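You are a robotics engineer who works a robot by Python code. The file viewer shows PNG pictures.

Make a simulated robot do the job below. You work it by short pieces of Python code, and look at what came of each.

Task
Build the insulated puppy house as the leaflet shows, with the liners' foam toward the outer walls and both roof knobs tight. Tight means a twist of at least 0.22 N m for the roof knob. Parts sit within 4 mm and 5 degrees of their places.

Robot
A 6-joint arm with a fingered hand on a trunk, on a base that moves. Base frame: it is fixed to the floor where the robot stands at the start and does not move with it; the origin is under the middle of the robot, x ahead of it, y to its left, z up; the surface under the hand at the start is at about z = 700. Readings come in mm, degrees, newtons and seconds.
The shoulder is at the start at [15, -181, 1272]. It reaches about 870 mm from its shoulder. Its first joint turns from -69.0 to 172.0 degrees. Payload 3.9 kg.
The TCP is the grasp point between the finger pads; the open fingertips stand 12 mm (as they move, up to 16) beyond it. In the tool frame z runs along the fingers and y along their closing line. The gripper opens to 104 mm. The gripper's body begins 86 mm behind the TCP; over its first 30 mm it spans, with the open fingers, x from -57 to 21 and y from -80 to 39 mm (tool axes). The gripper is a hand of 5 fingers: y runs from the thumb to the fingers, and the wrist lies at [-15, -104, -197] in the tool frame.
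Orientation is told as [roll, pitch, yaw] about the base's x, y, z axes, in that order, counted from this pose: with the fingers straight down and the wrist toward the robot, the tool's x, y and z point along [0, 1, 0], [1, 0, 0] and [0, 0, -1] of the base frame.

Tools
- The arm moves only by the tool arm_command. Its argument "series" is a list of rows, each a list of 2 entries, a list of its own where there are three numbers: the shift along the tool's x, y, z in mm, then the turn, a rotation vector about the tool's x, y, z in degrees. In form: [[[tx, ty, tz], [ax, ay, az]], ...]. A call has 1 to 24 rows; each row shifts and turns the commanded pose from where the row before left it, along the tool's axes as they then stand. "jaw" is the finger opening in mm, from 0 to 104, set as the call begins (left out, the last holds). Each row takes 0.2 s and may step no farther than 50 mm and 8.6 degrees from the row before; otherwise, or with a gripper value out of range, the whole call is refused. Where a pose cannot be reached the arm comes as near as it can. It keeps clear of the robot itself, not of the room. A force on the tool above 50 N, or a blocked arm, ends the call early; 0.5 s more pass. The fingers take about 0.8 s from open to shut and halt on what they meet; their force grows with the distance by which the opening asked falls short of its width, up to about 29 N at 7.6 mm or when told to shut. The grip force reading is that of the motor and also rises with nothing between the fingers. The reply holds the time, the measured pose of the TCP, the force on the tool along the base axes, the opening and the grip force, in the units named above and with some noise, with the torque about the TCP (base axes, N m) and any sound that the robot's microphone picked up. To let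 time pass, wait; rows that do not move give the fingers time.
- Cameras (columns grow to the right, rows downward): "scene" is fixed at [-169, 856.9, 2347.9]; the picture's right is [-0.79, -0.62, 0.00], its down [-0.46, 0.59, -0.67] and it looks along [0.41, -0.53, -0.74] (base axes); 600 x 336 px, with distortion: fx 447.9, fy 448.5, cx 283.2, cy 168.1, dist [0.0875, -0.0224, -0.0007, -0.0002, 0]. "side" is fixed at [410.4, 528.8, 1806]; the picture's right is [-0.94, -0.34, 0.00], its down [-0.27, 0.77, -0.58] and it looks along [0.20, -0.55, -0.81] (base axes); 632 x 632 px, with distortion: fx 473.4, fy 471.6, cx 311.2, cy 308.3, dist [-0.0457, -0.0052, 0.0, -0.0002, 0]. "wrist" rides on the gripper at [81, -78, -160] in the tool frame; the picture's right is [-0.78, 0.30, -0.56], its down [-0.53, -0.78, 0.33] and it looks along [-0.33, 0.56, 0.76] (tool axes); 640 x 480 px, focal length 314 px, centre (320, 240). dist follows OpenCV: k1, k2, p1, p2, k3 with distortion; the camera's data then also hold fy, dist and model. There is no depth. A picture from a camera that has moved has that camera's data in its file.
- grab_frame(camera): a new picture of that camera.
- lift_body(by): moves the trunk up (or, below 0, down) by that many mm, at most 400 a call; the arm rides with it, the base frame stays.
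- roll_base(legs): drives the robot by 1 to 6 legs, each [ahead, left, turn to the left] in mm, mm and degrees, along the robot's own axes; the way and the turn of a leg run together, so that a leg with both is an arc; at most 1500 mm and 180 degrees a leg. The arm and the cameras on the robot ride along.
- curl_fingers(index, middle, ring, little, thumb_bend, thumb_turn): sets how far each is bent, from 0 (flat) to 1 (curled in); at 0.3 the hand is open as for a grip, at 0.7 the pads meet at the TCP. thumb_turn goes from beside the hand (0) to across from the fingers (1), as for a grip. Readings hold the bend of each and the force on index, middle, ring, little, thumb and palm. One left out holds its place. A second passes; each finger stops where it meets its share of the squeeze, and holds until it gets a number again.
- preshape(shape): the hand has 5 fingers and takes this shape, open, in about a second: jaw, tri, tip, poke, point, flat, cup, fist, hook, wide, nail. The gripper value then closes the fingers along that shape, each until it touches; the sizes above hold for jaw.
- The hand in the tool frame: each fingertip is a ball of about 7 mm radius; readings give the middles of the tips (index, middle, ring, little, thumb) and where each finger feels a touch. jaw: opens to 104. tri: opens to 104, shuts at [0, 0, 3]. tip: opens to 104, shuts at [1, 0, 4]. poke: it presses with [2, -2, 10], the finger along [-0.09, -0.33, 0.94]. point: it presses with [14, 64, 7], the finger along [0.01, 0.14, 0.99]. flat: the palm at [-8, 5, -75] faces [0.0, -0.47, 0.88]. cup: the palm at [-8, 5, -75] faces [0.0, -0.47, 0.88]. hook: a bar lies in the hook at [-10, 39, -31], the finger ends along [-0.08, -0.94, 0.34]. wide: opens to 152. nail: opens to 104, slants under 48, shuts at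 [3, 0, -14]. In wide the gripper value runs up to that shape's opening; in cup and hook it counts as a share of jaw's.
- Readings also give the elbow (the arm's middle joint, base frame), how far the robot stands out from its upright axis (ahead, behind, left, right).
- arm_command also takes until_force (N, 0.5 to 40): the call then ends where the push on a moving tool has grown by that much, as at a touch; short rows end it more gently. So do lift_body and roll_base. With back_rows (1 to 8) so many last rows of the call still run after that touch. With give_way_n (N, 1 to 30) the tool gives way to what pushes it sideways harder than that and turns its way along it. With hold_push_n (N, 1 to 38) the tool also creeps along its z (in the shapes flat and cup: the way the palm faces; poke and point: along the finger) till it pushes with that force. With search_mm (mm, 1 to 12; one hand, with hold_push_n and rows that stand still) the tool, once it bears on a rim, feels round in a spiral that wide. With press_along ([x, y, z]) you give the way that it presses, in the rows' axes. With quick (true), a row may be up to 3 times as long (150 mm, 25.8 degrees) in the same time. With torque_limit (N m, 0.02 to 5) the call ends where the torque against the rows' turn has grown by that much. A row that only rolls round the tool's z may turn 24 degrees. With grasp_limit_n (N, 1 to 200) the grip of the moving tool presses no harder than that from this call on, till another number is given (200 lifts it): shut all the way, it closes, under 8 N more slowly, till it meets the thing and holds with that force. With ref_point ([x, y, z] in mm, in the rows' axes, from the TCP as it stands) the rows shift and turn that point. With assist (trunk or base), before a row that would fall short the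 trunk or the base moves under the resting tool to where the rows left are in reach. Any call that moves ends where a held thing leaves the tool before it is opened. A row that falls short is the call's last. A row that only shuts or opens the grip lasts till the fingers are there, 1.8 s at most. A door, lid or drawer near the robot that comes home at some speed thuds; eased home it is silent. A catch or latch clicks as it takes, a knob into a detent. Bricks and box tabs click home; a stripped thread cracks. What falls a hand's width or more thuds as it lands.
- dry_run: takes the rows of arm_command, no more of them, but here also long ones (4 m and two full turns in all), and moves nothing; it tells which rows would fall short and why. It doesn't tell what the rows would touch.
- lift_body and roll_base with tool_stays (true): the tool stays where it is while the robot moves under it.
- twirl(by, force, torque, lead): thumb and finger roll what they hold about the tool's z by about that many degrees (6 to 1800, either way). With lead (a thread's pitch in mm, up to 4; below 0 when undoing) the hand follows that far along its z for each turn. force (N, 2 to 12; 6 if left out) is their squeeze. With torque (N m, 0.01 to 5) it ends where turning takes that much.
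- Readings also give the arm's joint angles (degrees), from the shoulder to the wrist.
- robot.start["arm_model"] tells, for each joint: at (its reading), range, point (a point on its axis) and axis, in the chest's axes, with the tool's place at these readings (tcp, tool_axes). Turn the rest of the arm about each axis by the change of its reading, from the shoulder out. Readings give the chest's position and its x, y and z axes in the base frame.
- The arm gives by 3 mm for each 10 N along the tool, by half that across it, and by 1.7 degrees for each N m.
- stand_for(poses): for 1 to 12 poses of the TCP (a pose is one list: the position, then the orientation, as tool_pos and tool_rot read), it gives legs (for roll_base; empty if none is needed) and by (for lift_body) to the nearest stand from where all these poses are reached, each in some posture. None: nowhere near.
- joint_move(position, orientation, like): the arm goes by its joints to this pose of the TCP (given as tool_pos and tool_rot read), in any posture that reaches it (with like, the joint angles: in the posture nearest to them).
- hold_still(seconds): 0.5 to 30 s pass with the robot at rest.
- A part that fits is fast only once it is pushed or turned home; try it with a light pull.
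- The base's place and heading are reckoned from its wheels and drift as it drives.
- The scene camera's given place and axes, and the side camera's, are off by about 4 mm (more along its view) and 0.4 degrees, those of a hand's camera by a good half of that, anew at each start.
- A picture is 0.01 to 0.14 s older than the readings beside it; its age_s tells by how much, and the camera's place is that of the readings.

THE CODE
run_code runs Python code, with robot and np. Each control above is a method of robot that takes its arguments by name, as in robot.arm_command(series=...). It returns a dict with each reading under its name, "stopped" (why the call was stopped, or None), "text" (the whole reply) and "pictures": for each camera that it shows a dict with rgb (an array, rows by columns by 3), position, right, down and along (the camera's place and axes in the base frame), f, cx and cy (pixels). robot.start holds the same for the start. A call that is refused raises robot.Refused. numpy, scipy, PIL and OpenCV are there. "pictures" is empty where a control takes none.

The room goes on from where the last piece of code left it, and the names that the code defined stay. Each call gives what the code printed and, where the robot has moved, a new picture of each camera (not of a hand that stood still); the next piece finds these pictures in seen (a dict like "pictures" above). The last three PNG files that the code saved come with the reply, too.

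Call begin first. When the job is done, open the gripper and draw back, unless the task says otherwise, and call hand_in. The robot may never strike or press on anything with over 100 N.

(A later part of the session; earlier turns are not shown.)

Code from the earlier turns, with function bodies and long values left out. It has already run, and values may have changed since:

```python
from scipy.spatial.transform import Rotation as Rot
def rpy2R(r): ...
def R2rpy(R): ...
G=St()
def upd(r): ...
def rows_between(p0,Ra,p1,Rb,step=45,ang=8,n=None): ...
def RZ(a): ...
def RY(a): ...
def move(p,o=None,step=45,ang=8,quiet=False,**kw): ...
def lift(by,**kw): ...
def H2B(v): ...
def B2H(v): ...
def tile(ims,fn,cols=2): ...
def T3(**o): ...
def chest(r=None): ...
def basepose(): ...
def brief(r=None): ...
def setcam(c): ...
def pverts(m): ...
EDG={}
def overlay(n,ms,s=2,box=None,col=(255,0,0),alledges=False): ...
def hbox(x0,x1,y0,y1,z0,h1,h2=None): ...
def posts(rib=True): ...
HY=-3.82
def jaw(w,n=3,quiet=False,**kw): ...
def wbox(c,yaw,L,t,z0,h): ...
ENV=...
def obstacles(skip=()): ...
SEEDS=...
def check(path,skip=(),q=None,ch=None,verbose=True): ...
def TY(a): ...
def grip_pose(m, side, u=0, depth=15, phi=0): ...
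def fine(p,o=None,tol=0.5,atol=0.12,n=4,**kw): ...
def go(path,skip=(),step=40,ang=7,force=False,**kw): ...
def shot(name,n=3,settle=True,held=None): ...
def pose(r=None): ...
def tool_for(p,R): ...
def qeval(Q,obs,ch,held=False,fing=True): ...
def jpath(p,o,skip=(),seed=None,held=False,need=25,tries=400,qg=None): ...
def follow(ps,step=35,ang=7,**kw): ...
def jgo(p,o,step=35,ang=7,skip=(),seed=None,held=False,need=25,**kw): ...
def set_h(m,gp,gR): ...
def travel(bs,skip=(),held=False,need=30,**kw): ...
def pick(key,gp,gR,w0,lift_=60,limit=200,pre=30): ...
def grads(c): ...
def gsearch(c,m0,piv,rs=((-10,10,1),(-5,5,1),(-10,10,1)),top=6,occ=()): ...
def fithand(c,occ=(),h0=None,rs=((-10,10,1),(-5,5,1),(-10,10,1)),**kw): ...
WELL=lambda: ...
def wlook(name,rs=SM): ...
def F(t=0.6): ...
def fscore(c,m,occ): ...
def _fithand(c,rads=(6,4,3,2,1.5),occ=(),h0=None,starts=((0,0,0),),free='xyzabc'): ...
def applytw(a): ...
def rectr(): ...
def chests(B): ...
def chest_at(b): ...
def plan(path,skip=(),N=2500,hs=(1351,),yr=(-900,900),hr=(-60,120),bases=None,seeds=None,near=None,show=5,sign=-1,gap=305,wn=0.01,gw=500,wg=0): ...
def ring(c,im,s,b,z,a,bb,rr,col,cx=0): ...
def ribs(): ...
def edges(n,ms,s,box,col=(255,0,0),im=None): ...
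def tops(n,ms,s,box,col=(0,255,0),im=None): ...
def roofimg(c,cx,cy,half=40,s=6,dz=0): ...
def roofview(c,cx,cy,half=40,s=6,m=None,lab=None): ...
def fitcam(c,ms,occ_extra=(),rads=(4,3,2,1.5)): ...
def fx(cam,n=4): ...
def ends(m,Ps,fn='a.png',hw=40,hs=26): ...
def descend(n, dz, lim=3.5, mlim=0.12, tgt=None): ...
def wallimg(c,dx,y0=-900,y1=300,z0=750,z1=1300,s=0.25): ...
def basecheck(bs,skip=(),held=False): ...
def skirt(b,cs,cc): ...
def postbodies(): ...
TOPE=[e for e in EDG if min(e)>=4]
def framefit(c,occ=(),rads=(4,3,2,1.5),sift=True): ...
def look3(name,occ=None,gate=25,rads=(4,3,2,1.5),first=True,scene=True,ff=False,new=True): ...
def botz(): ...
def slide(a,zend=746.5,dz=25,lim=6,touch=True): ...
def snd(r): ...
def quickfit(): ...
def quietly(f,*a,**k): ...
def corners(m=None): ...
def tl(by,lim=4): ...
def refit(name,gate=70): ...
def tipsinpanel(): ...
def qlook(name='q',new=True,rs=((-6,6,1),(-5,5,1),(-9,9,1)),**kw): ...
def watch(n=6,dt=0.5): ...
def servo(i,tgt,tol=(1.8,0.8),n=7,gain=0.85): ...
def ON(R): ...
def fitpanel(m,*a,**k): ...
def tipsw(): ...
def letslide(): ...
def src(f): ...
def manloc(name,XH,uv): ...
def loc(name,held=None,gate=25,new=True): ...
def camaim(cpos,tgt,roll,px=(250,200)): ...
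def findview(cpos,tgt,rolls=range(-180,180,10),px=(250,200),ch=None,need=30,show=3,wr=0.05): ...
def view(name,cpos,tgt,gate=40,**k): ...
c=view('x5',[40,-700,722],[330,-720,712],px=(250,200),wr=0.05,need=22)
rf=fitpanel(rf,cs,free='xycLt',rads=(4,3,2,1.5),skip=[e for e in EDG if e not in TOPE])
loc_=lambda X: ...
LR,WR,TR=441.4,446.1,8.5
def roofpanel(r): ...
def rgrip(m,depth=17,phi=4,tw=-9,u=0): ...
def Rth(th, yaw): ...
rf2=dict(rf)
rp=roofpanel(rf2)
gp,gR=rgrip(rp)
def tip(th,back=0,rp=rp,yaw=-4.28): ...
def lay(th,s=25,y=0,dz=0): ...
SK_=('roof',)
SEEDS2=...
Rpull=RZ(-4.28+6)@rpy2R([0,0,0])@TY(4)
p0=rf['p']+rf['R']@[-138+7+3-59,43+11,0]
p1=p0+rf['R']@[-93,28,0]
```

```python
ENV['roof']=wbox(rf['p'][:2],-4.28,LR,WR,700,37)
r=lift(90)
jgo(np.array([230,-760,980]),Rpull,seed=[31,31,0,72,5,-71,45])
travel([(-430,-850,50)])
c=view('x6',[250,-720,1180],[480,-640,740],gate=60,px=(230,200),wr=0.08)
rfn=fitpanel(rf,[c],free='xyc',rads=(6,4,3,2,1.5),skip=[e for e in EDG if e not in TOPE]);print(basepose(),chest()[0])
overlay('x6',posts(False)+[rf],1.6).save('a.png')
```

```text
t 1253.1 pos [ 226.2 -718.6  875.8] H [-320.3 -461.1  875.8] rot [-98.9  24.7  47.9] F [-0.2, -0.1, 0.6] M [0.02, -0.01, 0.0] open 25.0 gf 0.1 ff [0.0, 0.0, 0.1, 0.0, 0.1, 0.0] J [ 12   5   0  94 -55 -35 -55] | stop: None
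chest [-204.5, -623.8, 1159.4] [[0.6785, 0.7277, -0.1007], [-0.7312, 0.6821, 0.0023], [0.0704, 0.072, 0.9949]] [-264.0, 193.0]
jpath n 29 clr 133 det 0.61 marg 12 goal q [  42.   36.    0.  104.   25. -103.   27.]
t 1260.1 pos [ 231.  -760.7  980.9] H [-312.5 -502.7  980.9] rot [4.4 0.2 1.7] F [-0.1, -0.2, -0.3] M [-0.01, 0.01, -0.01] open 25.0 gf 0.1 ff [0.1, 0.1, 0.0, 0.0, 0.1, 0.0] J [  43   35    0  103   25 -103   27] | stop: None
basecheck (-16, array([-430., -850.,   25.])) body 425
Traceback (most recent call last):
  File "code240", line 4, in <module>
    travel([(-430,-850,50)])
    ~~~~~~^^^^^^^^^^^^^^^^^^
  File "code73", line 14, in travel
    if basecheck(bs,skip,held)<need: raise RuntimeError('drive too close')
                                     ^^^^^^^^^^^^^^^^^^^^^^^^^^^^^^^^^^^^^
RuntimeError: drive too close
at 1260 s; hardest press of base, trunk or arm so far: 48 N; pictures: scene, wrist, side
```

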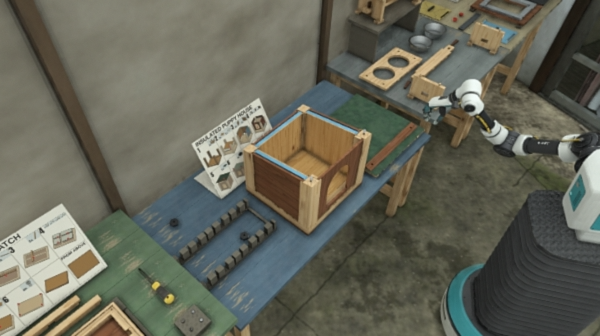

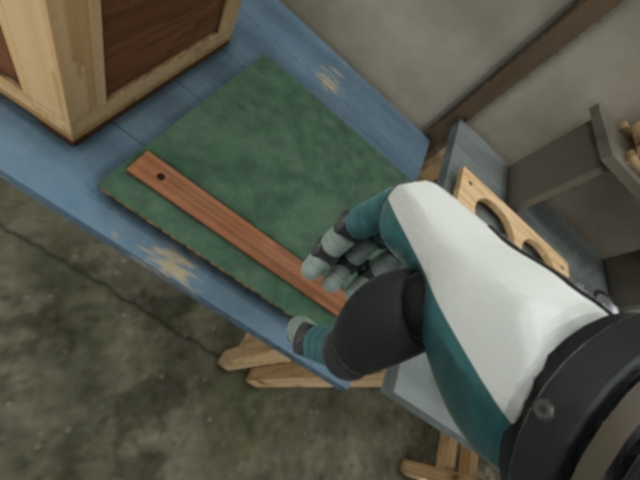

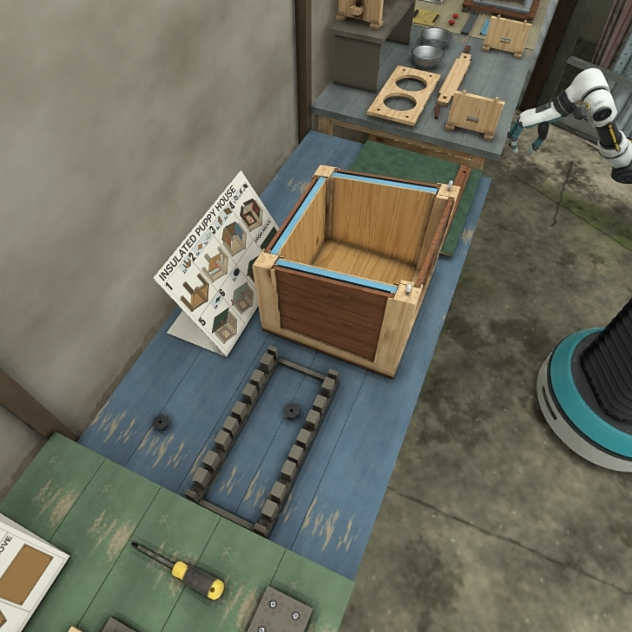

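```python
b0=basepose()
travel([(b0[0],b0[1],50),(-430,-850,50)])
c=view('x6',[250,-720,1180],[480,-640,740],gate=60,px=(230,200),wr=0.08)
rfn=fitpanel(rf,[c],free='xyc',rads=(6,4,3,2,1.5),skip=[e for e in EDG if e not in TOPE]);print(basepose(),chest()[0])
overlay('x6',posts(False)+[rf],1.6).save('a.png')
```

```text
basecheck (77, array([-450.2, -608.9,   47.9])) body 425
t 1261.9 pos [ 229.5 -455.1  983. ] H [-335.7 -197.9  983. ] rot [ 4.5  0.1 26.9] F [-0.5, -0.3, 0.7] M [-0.01, -0.03, 0.02] open 25.0 gf 0.0 ff [0.1, 0.0, 0.1, 0.0, 0.0, 0.0] J [  43   34    0  103   24 -104   26] | stop: None
base [-447.1 -607.5   50.3]
t 1264.6 pos [ 246.2 -687.2  982.2] H [-302.6 -428.3  982.2] rot [ 4.4  0.2 27.3] F [0.0, -0.3, 0.5] M [0.02, 0.04, 0.04] open 25.0 gf 0.1 ff [0.0, 0.0, 0.1, 0.1, 0.0, 0.0] J [  42   36    0  105   26 -104   28] | stop: None
base [-433.7 -842.6   50.6]
  roll -30 p [ 333.3 -764.9 1009.3] q [  52.   45.    0.   87.   29. -102.   25.] clr 158 marg 13
jpath n 7 clr 158 det 0.70 marg 11 goal q [  52.   45.    0.   87.   29. -102.   25.]
reloc n 13 inl 13 med 0.37 shift at cam [ 3.5 -0.3] yaw -0.30
D [-22.11, -104.36, -22.17] base [-430.7 -839.3   50.3]
pnp n 13 med 0.37 dp [-0.  -0.1  0.4] dr [0.0, 0.01, 0.01]
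tool corr [-1.   0.6 -1.8] [-0.09, 0.01, -0.03]
fit n 196 med 0.10 p [ 536.7 -767.1  716.5] rpy [0.0, 0.0, -4.04] d [441.4 446.1   8.5   8.5] sd {'x': 0.1, 'y': 0.2, 'c': 0.1}
[-430.7 -839.3   50.3] [-423.1 -840.5 1159.6]
at 1268 s; hardest press of base, trunk or arm so far: 48 N; pictures: scene, wrist, side, a.png
```

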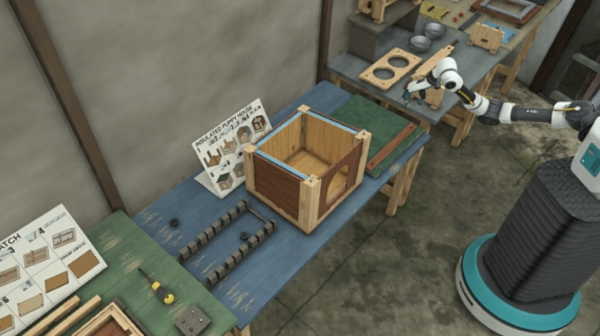

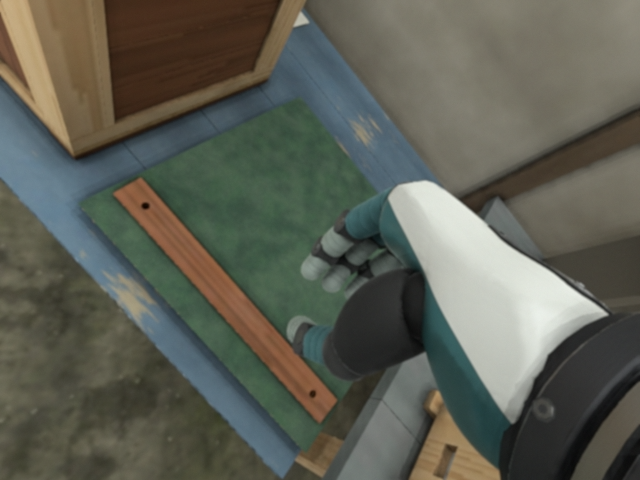

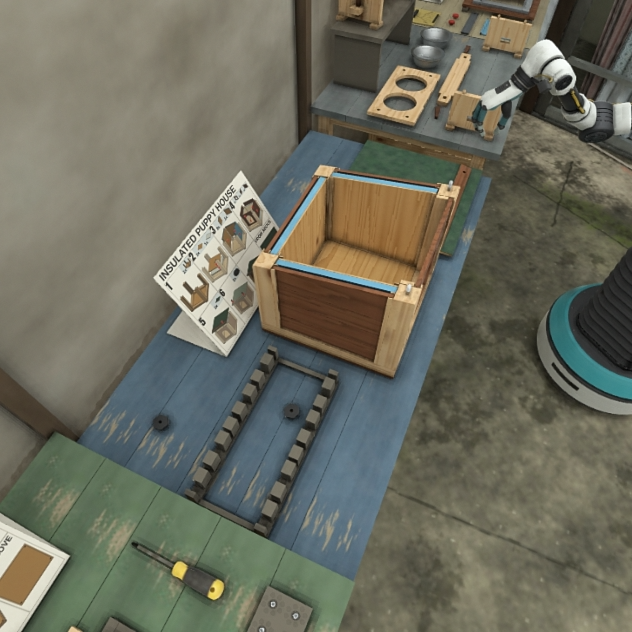

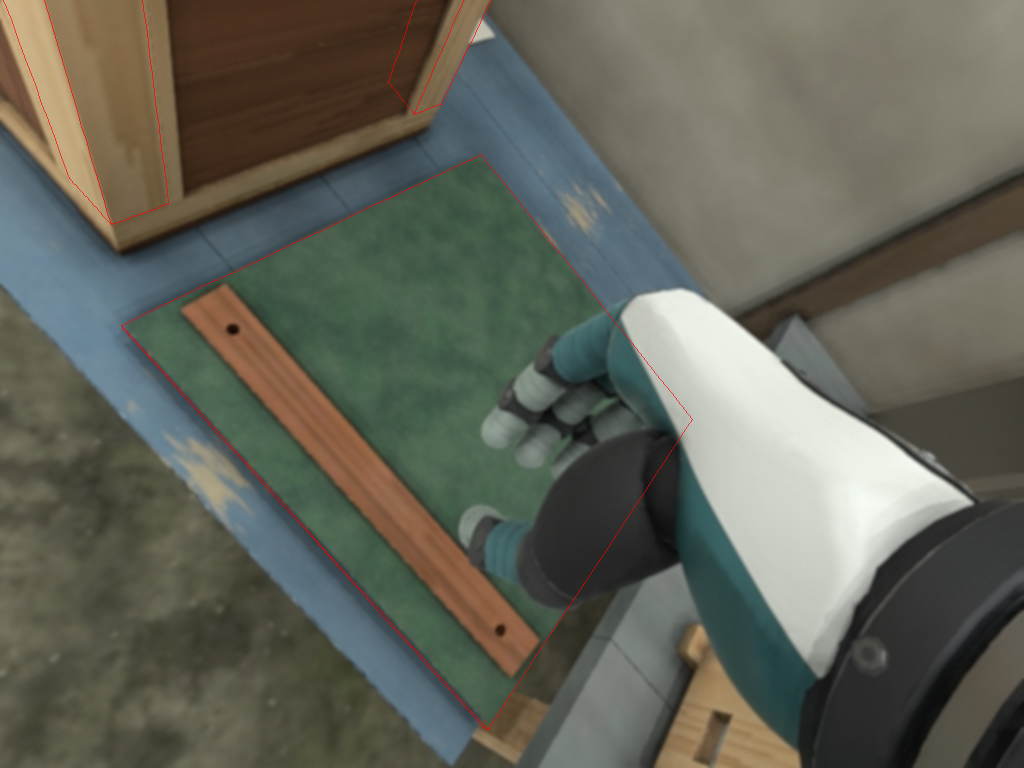

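```python
jaw(104,5,quiet=True,grasp_limit_n=200)
print(G.r['fingertips'])
Rpull=RZ(-4.28)@rpy2R([0,0,0])@TY(4)
tp=np.array(G.r['fingertips'])[:3].mean(0)
p0=rf['p']+rf['R']@[-139+7+9,43,0];p0[2]=725+7;p0=p0-Rpull@tp
go([(p0+[0,0,120],Rpull),(p0+[0,0,25],Rpull)],skip=('roof',))
c=loc('x7',gate=25)
fine(p0+[0,0,15],Rpull,n=2,tol=1,atol=.4)
r=move(p0-[0,0,6],Rpull,step=3,until_force=2)
p,R=pose();print([(p+R@t).round(1).tolist() for t in np.array(G.r['fingertips'])])
```

```text
[[6.7, 58.8, 3.2], [-11.5, 59.2, 4.0], [-27.5, 59.3, 0.0], [-42.0, 55.2, -18.0], [-0.1, -59.3, 2.5]]
    [ 357.5 -700.2  855.1] q [ 46.  26.   0.  71.  -2. -82.  44.] ok True marg 17 det 0.86 clr 154 ('post0', 15)
    [ 357.5 -700.2  760.1] q [ 41.  24.   0.  60.  -4. -68.  47.] ok True marg 37 det 1.16 clr 78 ('table', 17)
t 1273.5 pos [ 356.1 -697.4  763.8] H [-192.3 -430.6  763.8] rot [ 4.2 -0.2 -4.1] F [0.2, 0.5, -0.5] M [0.01, 0.02, -0.03] open 96.5 gf 0.0 ff [0.0, 0.1, 0.0, 0.0, 0.0, 0.2] J [ 42  24   0  59  -4 -67  47] | stop: None
reloc: too few
tool corr [-0.9  1.1 -1.6] [-0.15, -0.06, 0.03]
fine err [-0.  -1.   1.2] [0.04, -0.03, -0.03] F [0.4, -0.3, -0.2]
t 1278.7 pos [ 359.4 -699.1  738. ] H [-188.9 -432.1  738. ] rot [ 4.  -0.1 -4.2] F [1.3, 0.1, 1.1] M [0.01, -0.03, 0.03] open 96.3 gf 0.1 ff [0.0, 0.8, 0.0, 0.0, 0.0, 0.0] J [ 43  23   0  53  -5 -62  48] | stop: stopped in row 7: the force on the tool changed by as much as was asked; the commanded pose now lies on the row's line, as far along as the tool got
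[[418.5, -696.6, 735.3], [417.6, -714.6, 733.2], [416.5, -730.9, 736.1], [411.2, -746.2, 753.1], [300.2, -694.6, 735.4]]
at 1279 s; hardest press of base, trunk or arm so far: 48 N; pictures: scene, wrist, side
```

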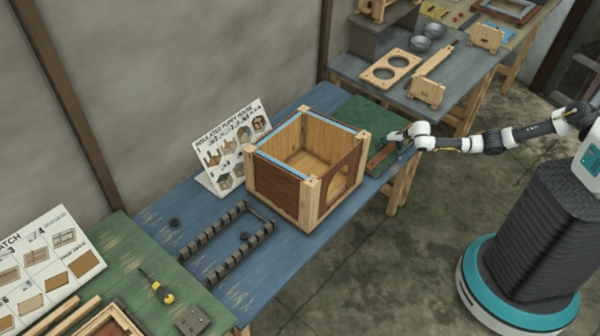

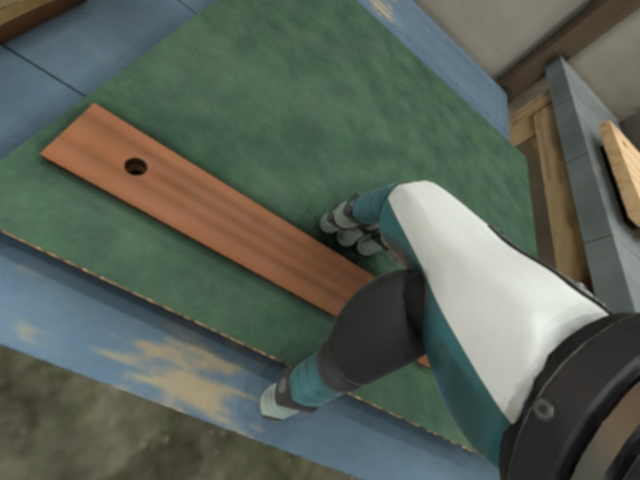

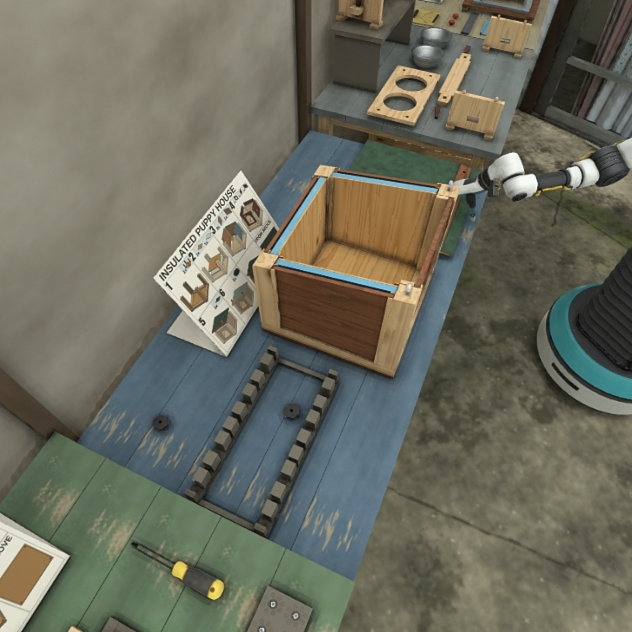

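```python
p,R=pose();zc=p[2]-0.3
pa=np.r_[p[:2],zc]
for d in ([-14,0,0],[-34,6,0]):
    r=move(pa+rf['R']@d,Rpull,step=3,until_force=18)
    r=upd(robot.hold_still(seconds=0.5));print(r['mean force'],r['finger forces'],r['fingertips'][:3])
c=shot('x8');setcam(c)
rfn=fitpanel(dict(rf,p=rf['p']+rf['R']@[-22,6,0]),[c,fx('side',2),fx('scene',2)],occ=[pverts(hbox(-190,190,-199,199,700,1030,978))],free='xyc',rads=(8,6,4,3,2,1.5),skip=[e for e in EDG if e not in TOPE]);print(loc_(rfn['p']))
overlay('x8',[rfn],1.6).save('a.png')
```

```text
t 1282.4 pos [ 345.  -699.1  737.4] H [-203.2 -433.1  737.4] rot [ 4.  -0.1 -4.2] F [3.2, 1.8, -0.2] M [0.01, -0.01, 0.06] open 96.4 gf 0.0 ff [0.8, 1.4, 0.6, 0.0, 0.0, 0.0] J [ 40  23   0  59  -5 -65  49] | stop: None
[2.73, 1.68, 0.52] [1.6, 1.6, 0.3, 0.1, 0.1, 0.1] [[5.7, 58.6, 1.6], [-10.8, 59.0, 3.8], [-28.4, 60.2, 0.0]]
t 1285.3 pos [ 328.9 -692.2  737.7] H [-219.7 -427.4  737.7] rot [ 4.2  0.  -4.6] F [4.2, -0.5, 1.4] M [0.0, -0.12, -0.1] open 95.8 gf 0.1 ff [4.4, 0.0, 0.0, 0.1, 0.1, 0.0] J [ 37  22   0  64  -6 -68  50] | stop: None
[4.35, 0.34, 1.56] [4.3, 0.0, 0.0, 0.0, 0.1, 0.0] [[6.7, 51.0, 5.5], [-10.7, 59.3, 2.9], [-27.0, 58.9, 0.0]]
fit n 501 med 0.32 p [ 513.5 -759.3  716.5] rpy [0.0, 0.0, -3.46] d [441.4 446.1   8.5   8.5] sd {'x': 0.1, 'y': 0.2, 'c': 0.2}
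[-22.1   6.3   0. ]
at 1287 s; hardest press of base, trunk or arm so far: 48 N; pictures: scene, wrist, side, a.png
```

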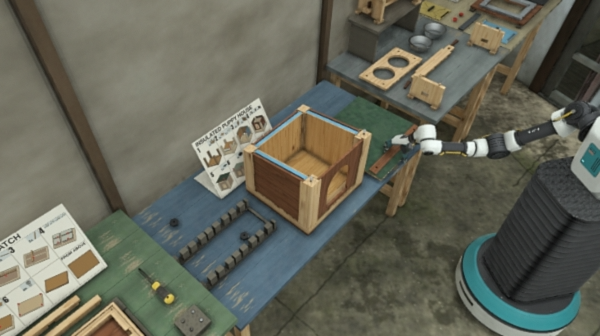

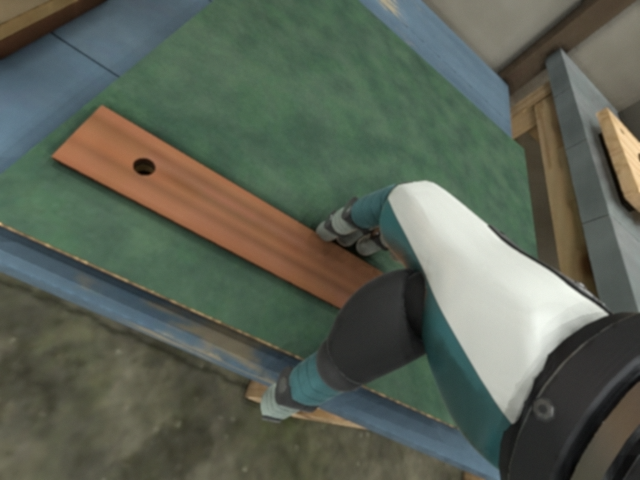

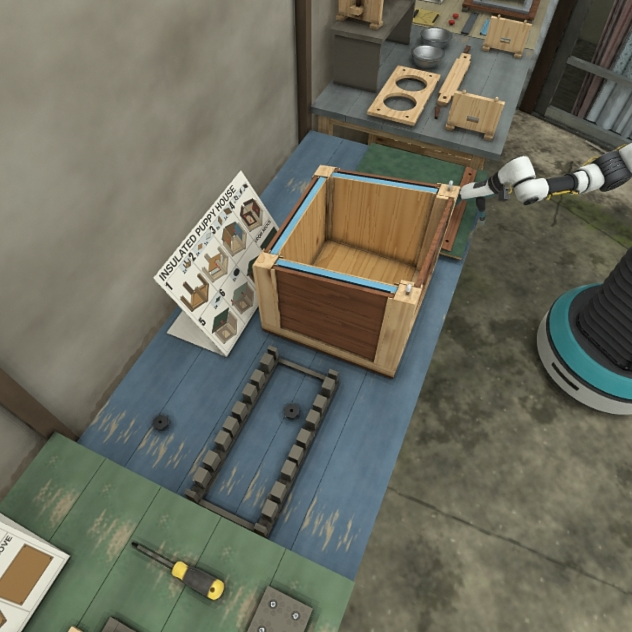

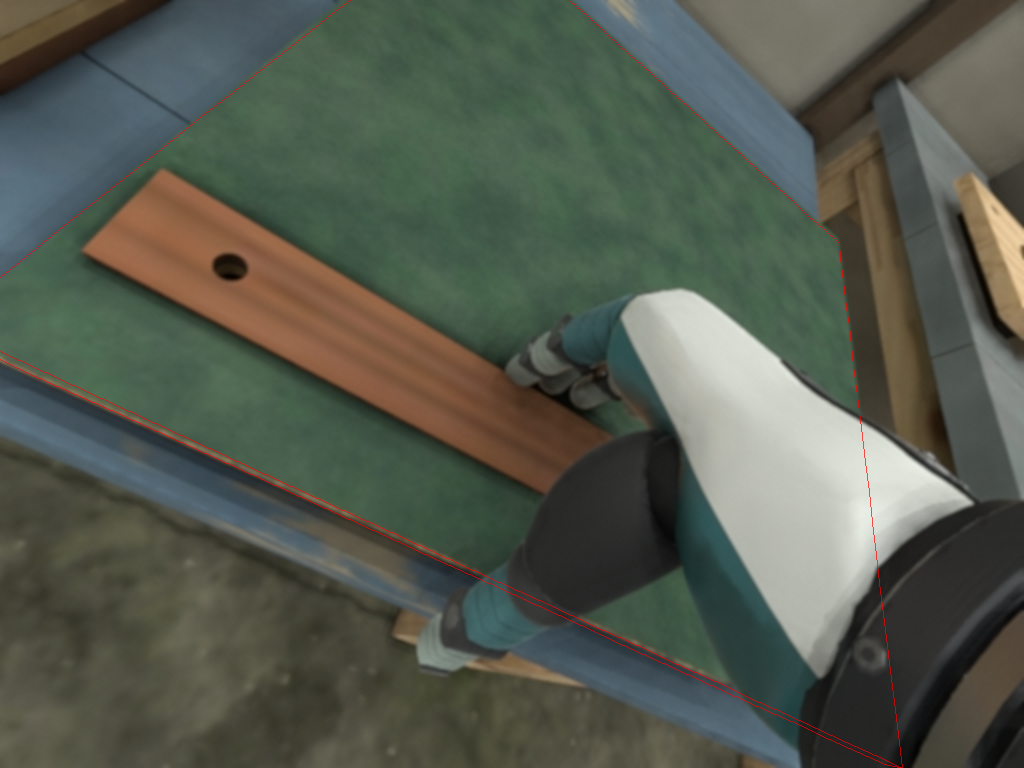

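```python
HOC=[pverts(hbox(-190,190,-199,199,700,1030,978))]
NT=[e for e in EDG if e not in TOPE]
def rlook(name,guess,rads=(8,6,4,3,2,1.5)):
    c=shot(name);setcam(c)
    m=fitpanel(guess,[c,fx('side',2),fx('scene',2)],occ=HOC,free='xyc',rads=rads,skip=NT);print('local',loc_(m['p']));return m
for d,dd in (([-68,20,0],[-34,14,0]),([-102,33,0],[-34,13,0])):
    r=move(pa+rf['R']@d,Rpull,step=3.5,until_force=18)
    r=upd(robot.hold_still(seconds=0.5));print(r['mean force'],r['finger forces'],r['fingertips'][:3])
    rfn=rlook('x9',dict(rfn,p=rfn['p']+rf['R']@dd))
overlay('x9',[rfn],1.6).save('a.png')
```

```text
t 1290.2 pos [ 290.2 -673.4  739.2] H [-259.6 -411.4  739.2] rot [ 4.2  0.  -4.6] F [5.0, -0.3, 0.8] M [-0.01, -0.09, -0.06] open 100.6 gf 0.2 ff [4.3, 1.4, 0.0, 0.0, 0.1, 0.1] J [ 33  18   0  72 -10 -72  52] | stop: None
[4.44, -0.33, 1.1] [4.5, 0.2, 0.0, 0.0, 0.0, 0.1] [[6.1, 51.8, 4.6], [-10.7, 59.3, 2.9], [-27.0, 58.9, 0.0]]
fit n 546 med 0.35 p [ 478.1 -743.8  716.5] rpy [0.0, 0.0, -1.95] d [441.4 446.1   8.5   8.5] sd {'x': 0.1, 'y': 0.1, 'c': 0.1}
local [-58.6  19.1   0. ]
t 1293.7 pos [ 259.8 -659.5  738.3] H [-291.  -399.7  738.3] rot [ 3.7  0.1 -3.9] F [4.5, 0.4, 0.9] M [0.02, -0.05, -0.05] open 101.2 gf 0.1 ff [4.3, 0.0, 0.0, 0.0, 0.0, 0.1] J [ 31  15   0  77 -13 -76  53] | stop: None
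[4.55, 0.72, 1.29] [4.2, 0.2, 0.0, 0.0, 0.0, 0.0] [[6.1, 51.8, 4.6], [-10.7, 59.3, 2.9], [-27.0, 58.9, 0.0]]
fit n 540 med 0.43 p [ 446.9 -731.8  716.5] rpy [0.0, 0.0, -1.31] d [441.4 446.1   8.5   8.5] sd {'x': 0.1, 'y': 0.2, 'c': 0.2}
local [-90.6  28.8   0. ]
at 1295 s; hardest press of base, trunk or arm so far: 48 N; pictures: scene, wrist, side, a.png
```

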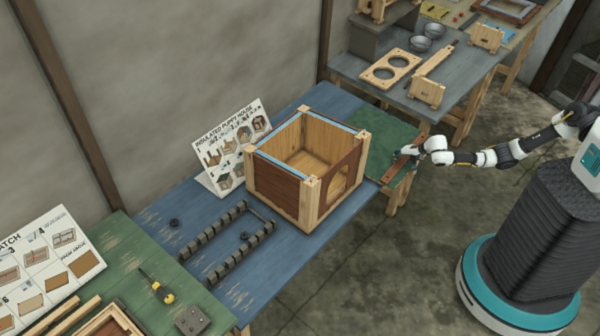

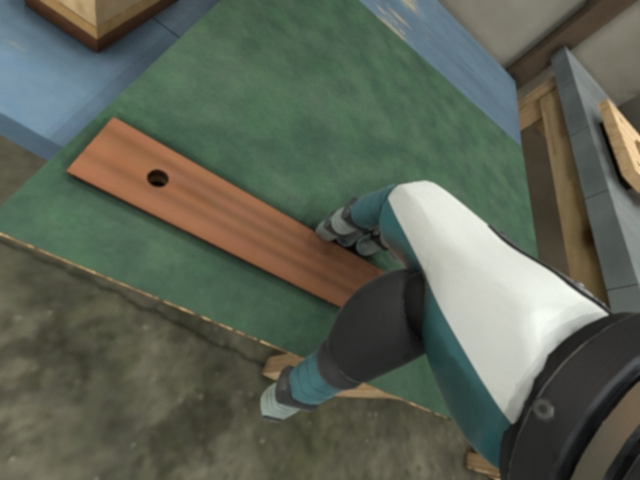

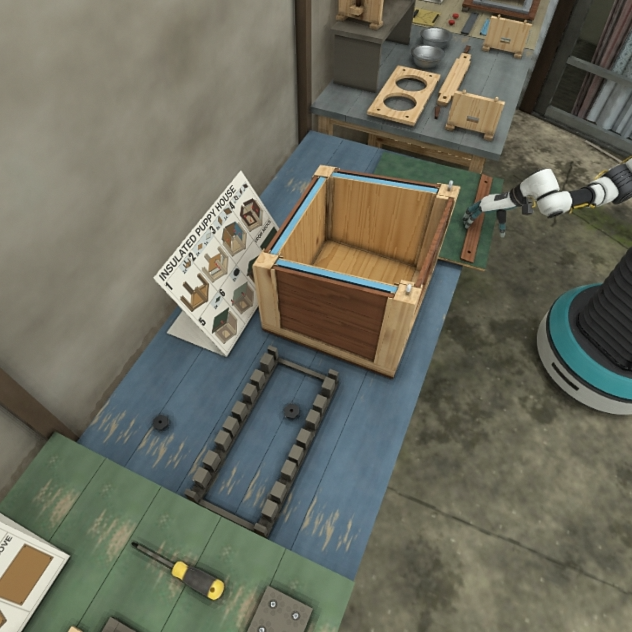

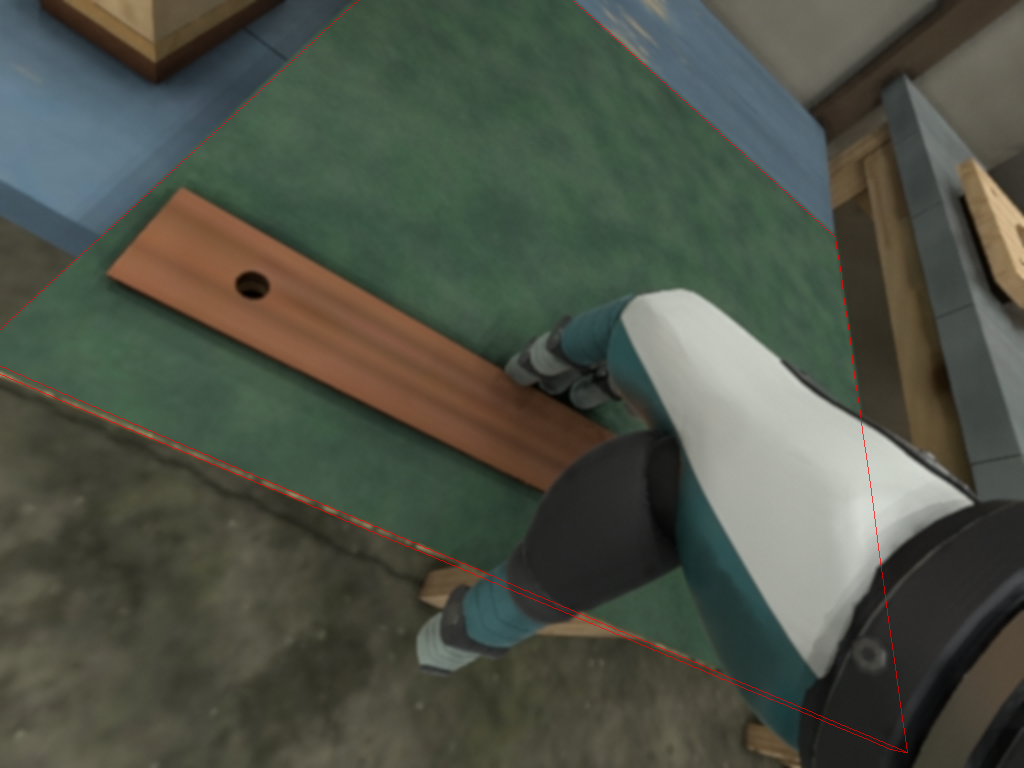

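```python
p,R=pose()
move(p+rf['R']@[8,0,0],R,step=4,quiet=True);move(p+rf['R']@[8,0,40],R,step=10,quiet=True);move(p+rf['R']@[-40,0,230],R,step=30,quiet=True)
jaw(30,4,quiet=True)
c=loc('y0',gate=25)
rfn=fitpanel(rfn,[c,fx('side',2),fx('scene',2)],occ=HOC,free='xyc',rads=(4,3,2,1.5),skip=NT)
yawR=np.degrees(np.arctan2(rfn['R'][1,0],rfn['R'][0,0]))
ENV['roof']=wbox(rfn['p'][:2],yawR,LR,WR,700,37)
rp=roofpanel(rfn);gp,gR=rgrip(rp,depth=18);set_h(rp,gp,gR);print(gp)
pre=gp-gR[:,2]*60
for z in (1050,1090,1130):
    print(z);check([(pre,gR),(gp,gR)]+[tip(t,bk,rp,yawR) for t,bk in ((12,0),(30,20),(50,70),(70,150),(90,240))],skip=('roof',),q=[15,15,0,55,-136,-70,140],ch=chest_at(np.r_[basepose(),z]))
overlay('y0',[rfn],1.6).save('a.png')
```

```text
reloc: too few
tool corr [-1.4  1.5 -0.9] [-0.24, 0.08, 0.03]
fit n 553 med 0.36 p [ 446.7 -729.9  716.5] rpy [0.0, 0.0, -0.76] d [441.4 446.1   8.5   8.5] sd {'x': 0.1, 'y': 0.1, 'c': 0.2}
[ 244.  -727.   722.2]
1050
    [ 184.1 -730.4  722.9] q [   1.   20.    0.   81. -127.  -67.  131.] ok True marg 31 det 1.39 clr 88 ('table', 17)
    [ 244.  -727.   722.2] q [   8.   24.    0.   71. -126.  -66.  136.] ok True marg 36 det 1.42 clr 68 ('table', 17)
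    [ 254.4 -727.2  793.6] q [  4.  29.   0.  94. -99. -52. 112.] ok True marg 43 det 0.92 clr 77 ('table', 18)
    [ 283.6 -727.5  916.7] q [ 15.  37.   0. 117. -43. -60.  61.] ok True marg 27 det 0.38 clr 122 ('table', 18)
    [ 329.6 -728.2 1028. ] q [ 50.  40.   0. 114.  -6. -87.  32.] ok True marg 25 det 0.36 clr 168 ('grey', 2)
    [ 378.  -728.8 1099.8] q [  85.   32.    0.   82.   -3. -100.   14.] ok True marg 15 det 0.67 clr 175 ('grey', 2)
    [ 433.1 -729.5 1123.4] q [119.  28.   0.  26. -11. -91.   8.] ok False marg 15 det 0.56 clr 239 ('greyit', 2)
1090
    [ 184.1 -730.4  722.9] q [   3.   18.    0.   68. -132.  -71.  138.] ok True marg 30 det 1.53 clr 102 ('table', 17)
    [ 244.  -727.   722.2] q [  11.   21.    0.   58. -132.  -70.  143.] ok True marg 29 det 1.48 clr 68 ('table', 17)
    [ 254.4 -727.2  793.6] q [   4.   26.    0.   84. -107.  -52.  120.] ok True marg 35 det 1.11 clr 77 ('table', 18)
    [ 283.6 -727.5  916.7] q [ 12.  32.   0. 110. -51. -53.  67.] ok True marg 34 det 0.49 clr 122 ('table', 18)
    [ 329.6 -728.2 1028. ] q [ 41.  38.   0. 111. -10. -81.  35.] ok True marg 29 det 0.46 clr 192 ('grey', 2)
    [ 378.  -728.8 1099.8] q [ 75.  33.   0.  84.  -1. -97.  18.] ok True marg 18 det 0.69 clr 191 ('grey', 2)
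    [ 433.1 -729.5 1123.4] q [123.  28.   0.   3. -15. -76.  12.] ok False marg 1 det 0.16 clr 233 ('greyit', 2)
1130
    [ 184.1 -730.4  722.9] q [   7.   15.    0.   53. -137.  -77.  145.] ok True marg 27 det 1.50 clr 114 ('table', 18)
    [ 244.  -727.   722.2] q [  17.   19.    0.   39. -138.  -77.  151.] ok True marg 21 det 1.25 clr 68 ('table', 17)
    [ 254.4 -727.2  793.6] q [   5.   23.    0.   74. -116.  -54.  129.] ok True marg 28 det 1.27 clr 77 ('table', 18)
    [ 283.6 -727.5  916.7] q [  9.  29.   0. 102. -59. -48.  75.] ok True marg 42 det 0.59 clr 122 ('table', 18)
    [ 329.6 -728.2 1028. ] q [ 34.  36.   0. 108. -13. -75.  38.] ok True marg 34 det 0.55 clr 219 ('grey', 2)
    [ 378.  -728.8 1099.8] q [ 66.  33.   0.  85.  -0. -92.  21.] ok True marg 23 det 0.72 clr 210 ('greyit', 5)
    [ 433.1 -729.5 1123.4] q [111.  29.   0.  13. -11. -77.  12.] ok True marg 11 det 0.13 clr 231 ('greyit', 2)
at 1302 s; hardest press of base, trunk or arm so far: 48 N; pictures: scene, wrist, side, a.png
```

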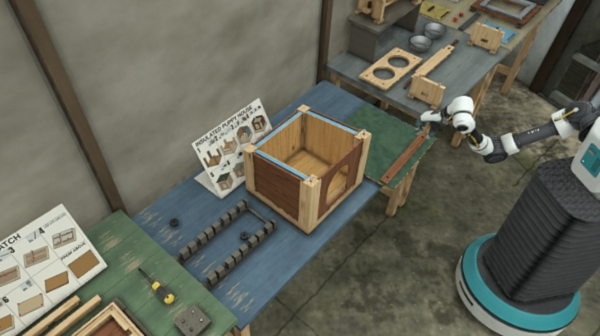

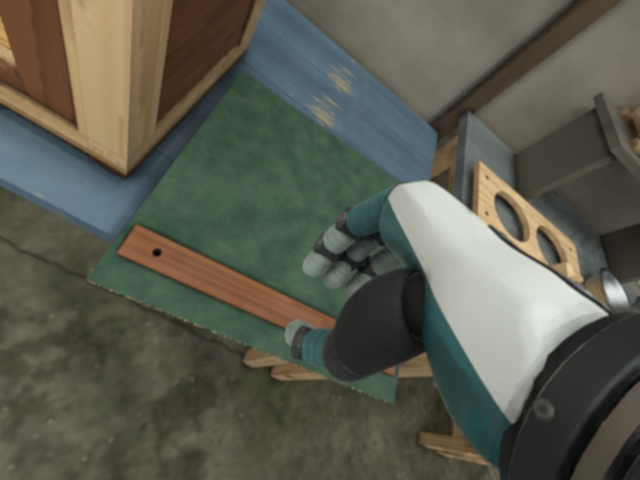

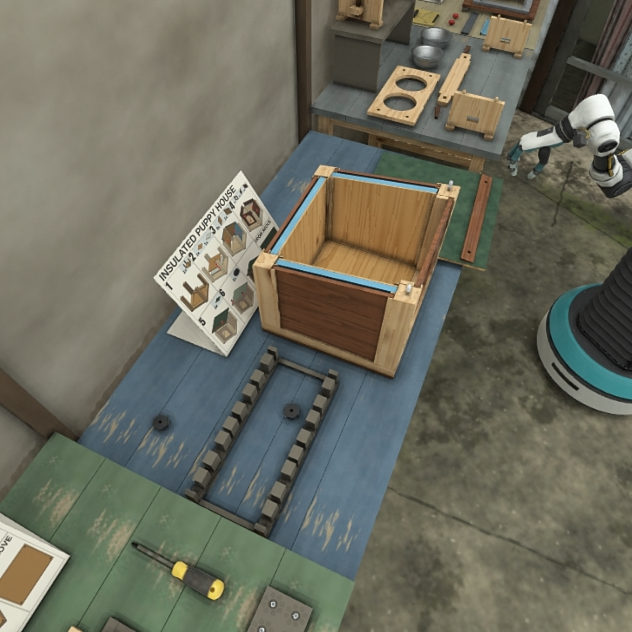

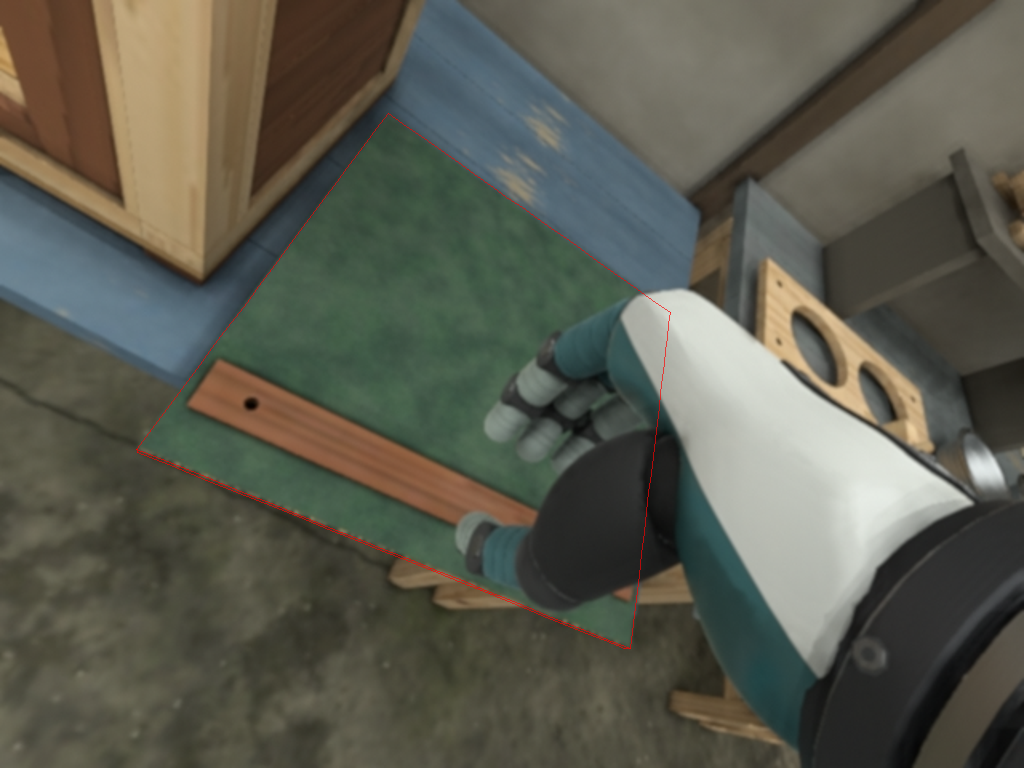

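```python
r=lift(-50)
gp,gR=rgrip(rp,depth=20);set_h(rp,gp,gR);pre=gp-gR[:,2]*70
pth=jpath(pre,gR,seed=[3,18,0,64,-134,-73,140],need=45)
print([a[0].round(0).tolist() for a in pth[::4]])
follow(pth,step=30,ang=6,until_force=12);move(pre,gR)
c=shot('y1');setcam(c)
overlay('y1',[rfn]+posts(False),1.6).save('a.png')
```

```text
t 1303.5 pos [ 217.8 -658.4  922.4] H [-333.  -401.5  922.4] rot [ 3.7  0.4 -3.7] F [-0.4, 0.0, 0.2] M [0.0, 0.0, -0.03] open 30.1 gf 0.0 ff [0.0, 0.0, 0.1, 0.0, 0.0, 0.0] J [  49   16    0  103  -13 -115   40] | stop: None
chest [-92.6, -818.2, 1107.6] [[0.2982, 0.9407, -0.1616], [-0.9531, 0.3026, 0.0027], [0.0514, 0.1532, 0.9869]] [-214.0, 244.0]
jpath n 63 clr 37 det 0.90 marg 0 goal q [   2.   17.    0.   65. -134.  -74.  140.]
[[223.0, -659.0, 919.0], [229.0, -683.0, 884.0], [229.0, -707.0, 855.0], [224.0, -729.0, 833.0], [215.0, -746.0, 817.0], [203.0, -756.0, 806.0], [188.0, -756.0, 797.0], [170.0, -746.0, 787.0], [149.0, -727.0, 774.0], [133.0, -709.0, 759.0], [146.0, -716.0, 755.0], [157.0, -721.0, 751.0], [166.0, -725.0, 746.0], [172.0, -727.0, 741.0], [175.0, -729.0, 735.0], [176.0, -730.0, 727.0]]
   >> out of reach, approached as far as the arm can: row 20 (row 20: the arm would meet the robot's body; short by 7.0 mm and 3.0 degrees)
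   >> out of reach, approached as far as the arm can: row 1 (row 1: the arm would meet the robot's body; short by 8.0 mm and 5.0 degrees)
t 1313.5 pos [ 149.5 -730.3  779.2] H [-396.  -478.2  779.2] rot [-67.8 -47.8   9.7] F [0.8, 0.7, -0.5] M [-0.01, 0.03, -0.01] open 30.1 gf 0.0 ff [0.0, 0.0, 0.1, 0.0, 0.0, 0.0] J [  22   -2    0   67 -105  -93   60] | stop: None
   >> out of reach, approached as far as the arm can: row 1 (row 1: the arm would meet the robot's body; short by 7.0 mm and 8.0 degrees)
at 1314 s; hardest press of base, trunk or arm so far: 48 N; pictures: scene, wrist, side, a.png
```

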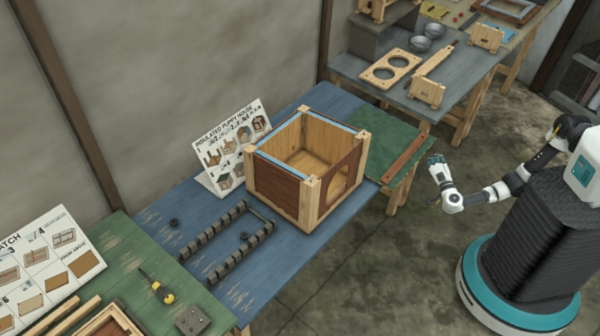

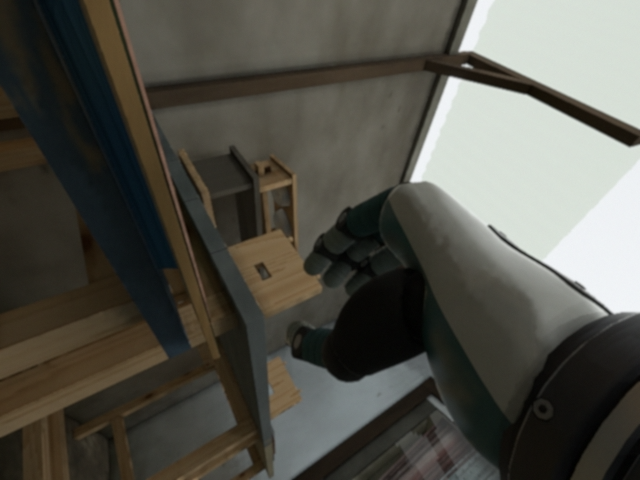

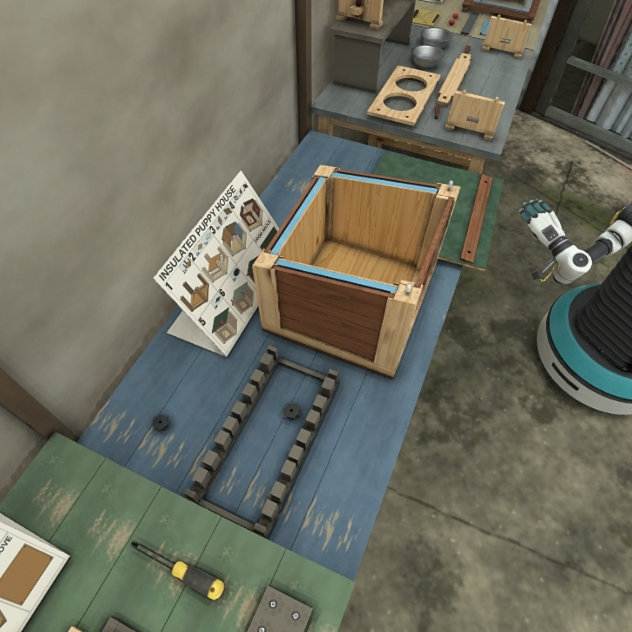

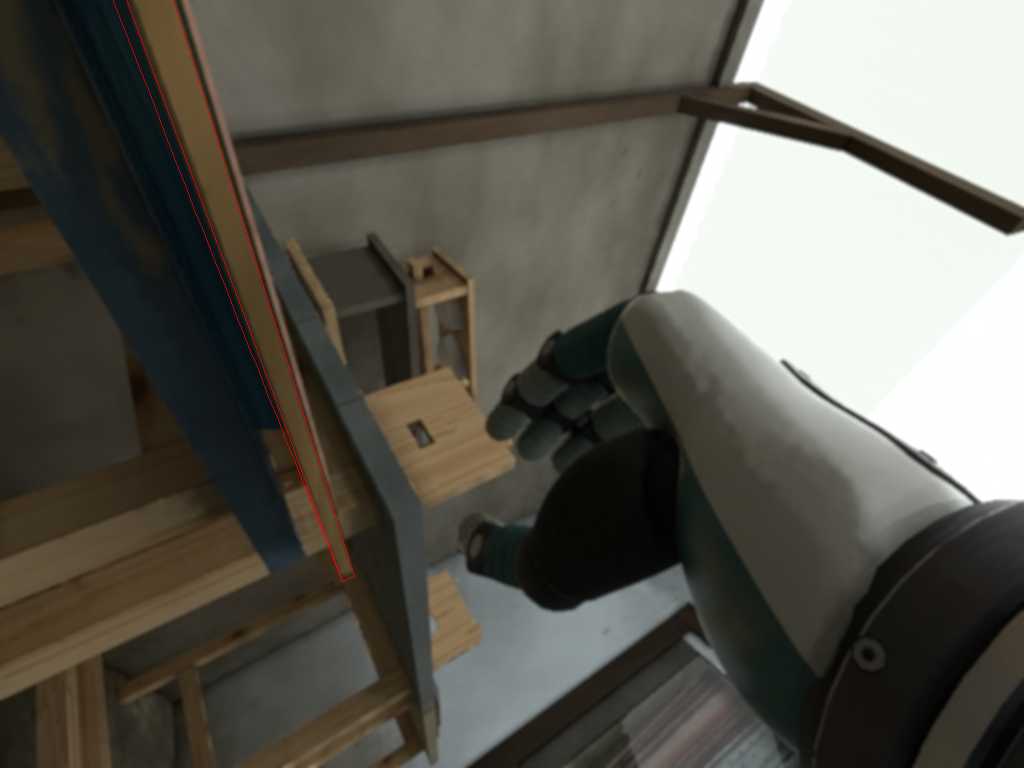

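```python
def rowsof(ps):
    rows=[];last=pose()
    for b in ps: rows+=rows_between(last[0],last[1],b[0],b[1],48,8.4);last=b
    return rows
def dryp(ps,big=False):
    rows=[];last=pose()
    for b in ps: rows+=rows_between(last[0],last[1],b[0],b[1],*((48,8.4) if not big else (400,40)));last=b
    t=robot.dry_run(series=rows[:24])['text'];print(len(rows),'rows:',t.split('fingertips at')[0][:600]);return 'every row' in t
def qposes(qs,n=8):
    ch=chest();qa=np.array(G.r['joint angles'],float);out=[];Qs=[]
    for qb in qs:
        qb=np.array(qb,float);k=max(1,int(np.abs(qb-qa).max()/n)+1);Qs+=[qa+(qb-qa)*(i+1)/k for i in range(k)];qa=qb
    Q=np.array(Qs);cl,dt,mg,pp,Rr=qeval(Q,obstacles(),ch);print('clr %.0f det %.2f'%(cl.min(),-dt.max()))
    return [(ch[0]+ch[1]@a,ch[1]@b) for a,b in zip(pp,Rr)]
ps=qposes([[12,14,0,75,-115,-85,85],[2,17,0,65,-134,-74,140]])
print([a[0].round(0).tolist() for a in ps])
dryp(ps+[(pre,gR),(gp,gR)],True)
dryp(ps+[(pre,gR),(gp,gR)]+[tip(t,bk,rp,yawR) for t,bk in ((12,0),(20,5),(30,20),(40,45),(50,80),(60,125),(70,175),(80,230),(90,285))],True)
```

```text
clr 23 det 1.56
[[170.0, -751.0, 790.0], [183.0, -765.0, 804.0], [194.0, -776.0, 820.0], [201.0, -783.0, 836.0], [202.0, -775.0, 825.0], [201.0, -767.0, 812.0], [198.0, -759.0, 797.0], [195.0, -751.0, 781.0], [190.0, -744.0, 764.0], [184.0, -738.0, 745.0], [176.0, -734.0, 725.0]]
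13 rows: every row is in reach

22 rows: every row is in reach
at 1314 s; hardest press of base, trunk or arm so far: 48 N; pictures: scene, wrist, side
```

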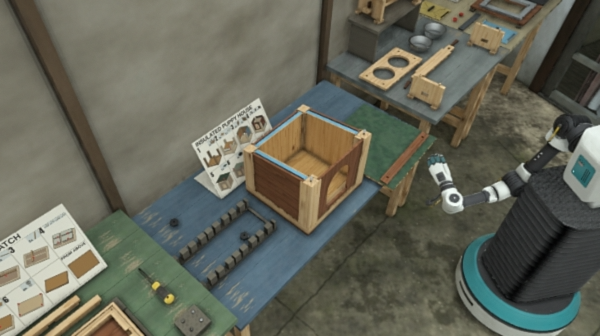

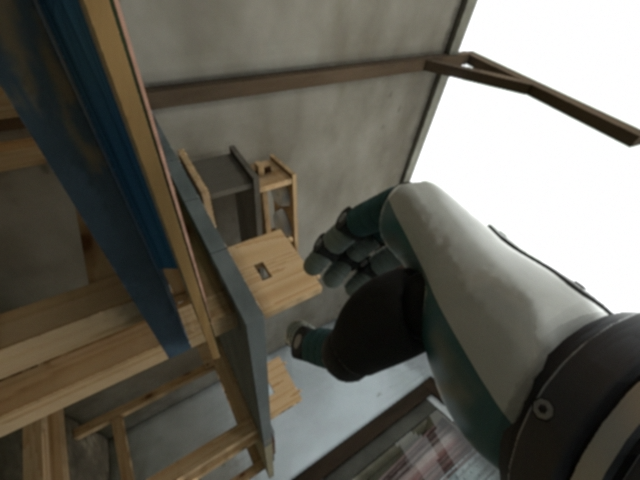

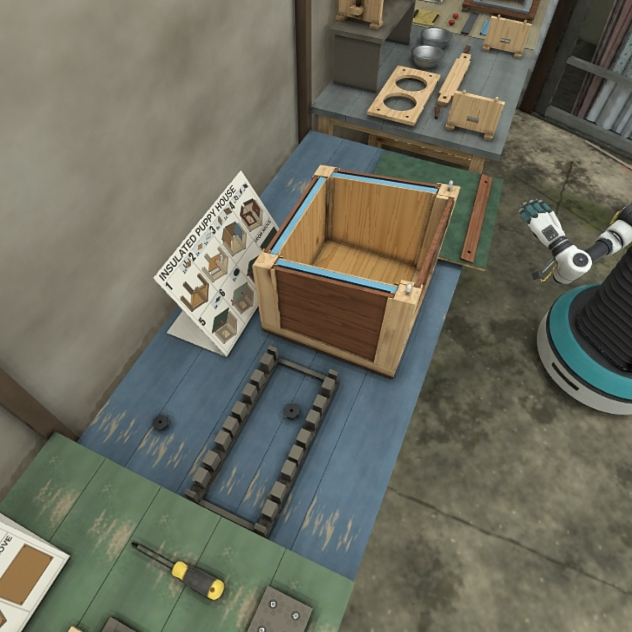

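```python
follow([pose()]+ps,step=25,ang=6,until_force=10);fine(pre,gR,n=3,tol=1,atol=.3)
c=shot('y1');setcam(c)
rw=fitpanel(rfn,[c],occ=HOC+[pverts(ENV['table'])],free='xyzc',rads=(6,4,3,2,1.5),prior=None)
brief()
tile([overlay('y1',[rfn],1.5),overlay('y1',[rw],1.5)],'a.png',2)
```

```text
fine err [-0.3  0.4  0.6] [0.04, 0.22, -0.24] F [-1.0, 0.1, 0.1]
fit n 141 med 0.19 p [ 453.4 -729.2  720.3] rpy [0.0, 0.0, -0.86] d [441.4 446.1   8.5   8.5] sd {'x': 0.3, 'y': 0.2, 'z': 0.1, 'c': 0.2}
t 1325.5 pos [ 176.8 -731.2  722.6] H [-368.7 -477.1  722.6] rot [-88.  -80.9  91.4] F [0.2, -1.0, -0.1] M [0.03, 0.02, 0.01] open 30.1 gf 0.0 ff [0.0, 0.0, 0.0, 0.0, 0.1, 0.0] J [   3   17    0   64 -134  -74  141] | stop: None
at 1325 s; hardest press of base, trunk or arm so far: 48 N; pictures: scene, wrist, side, a.png
```

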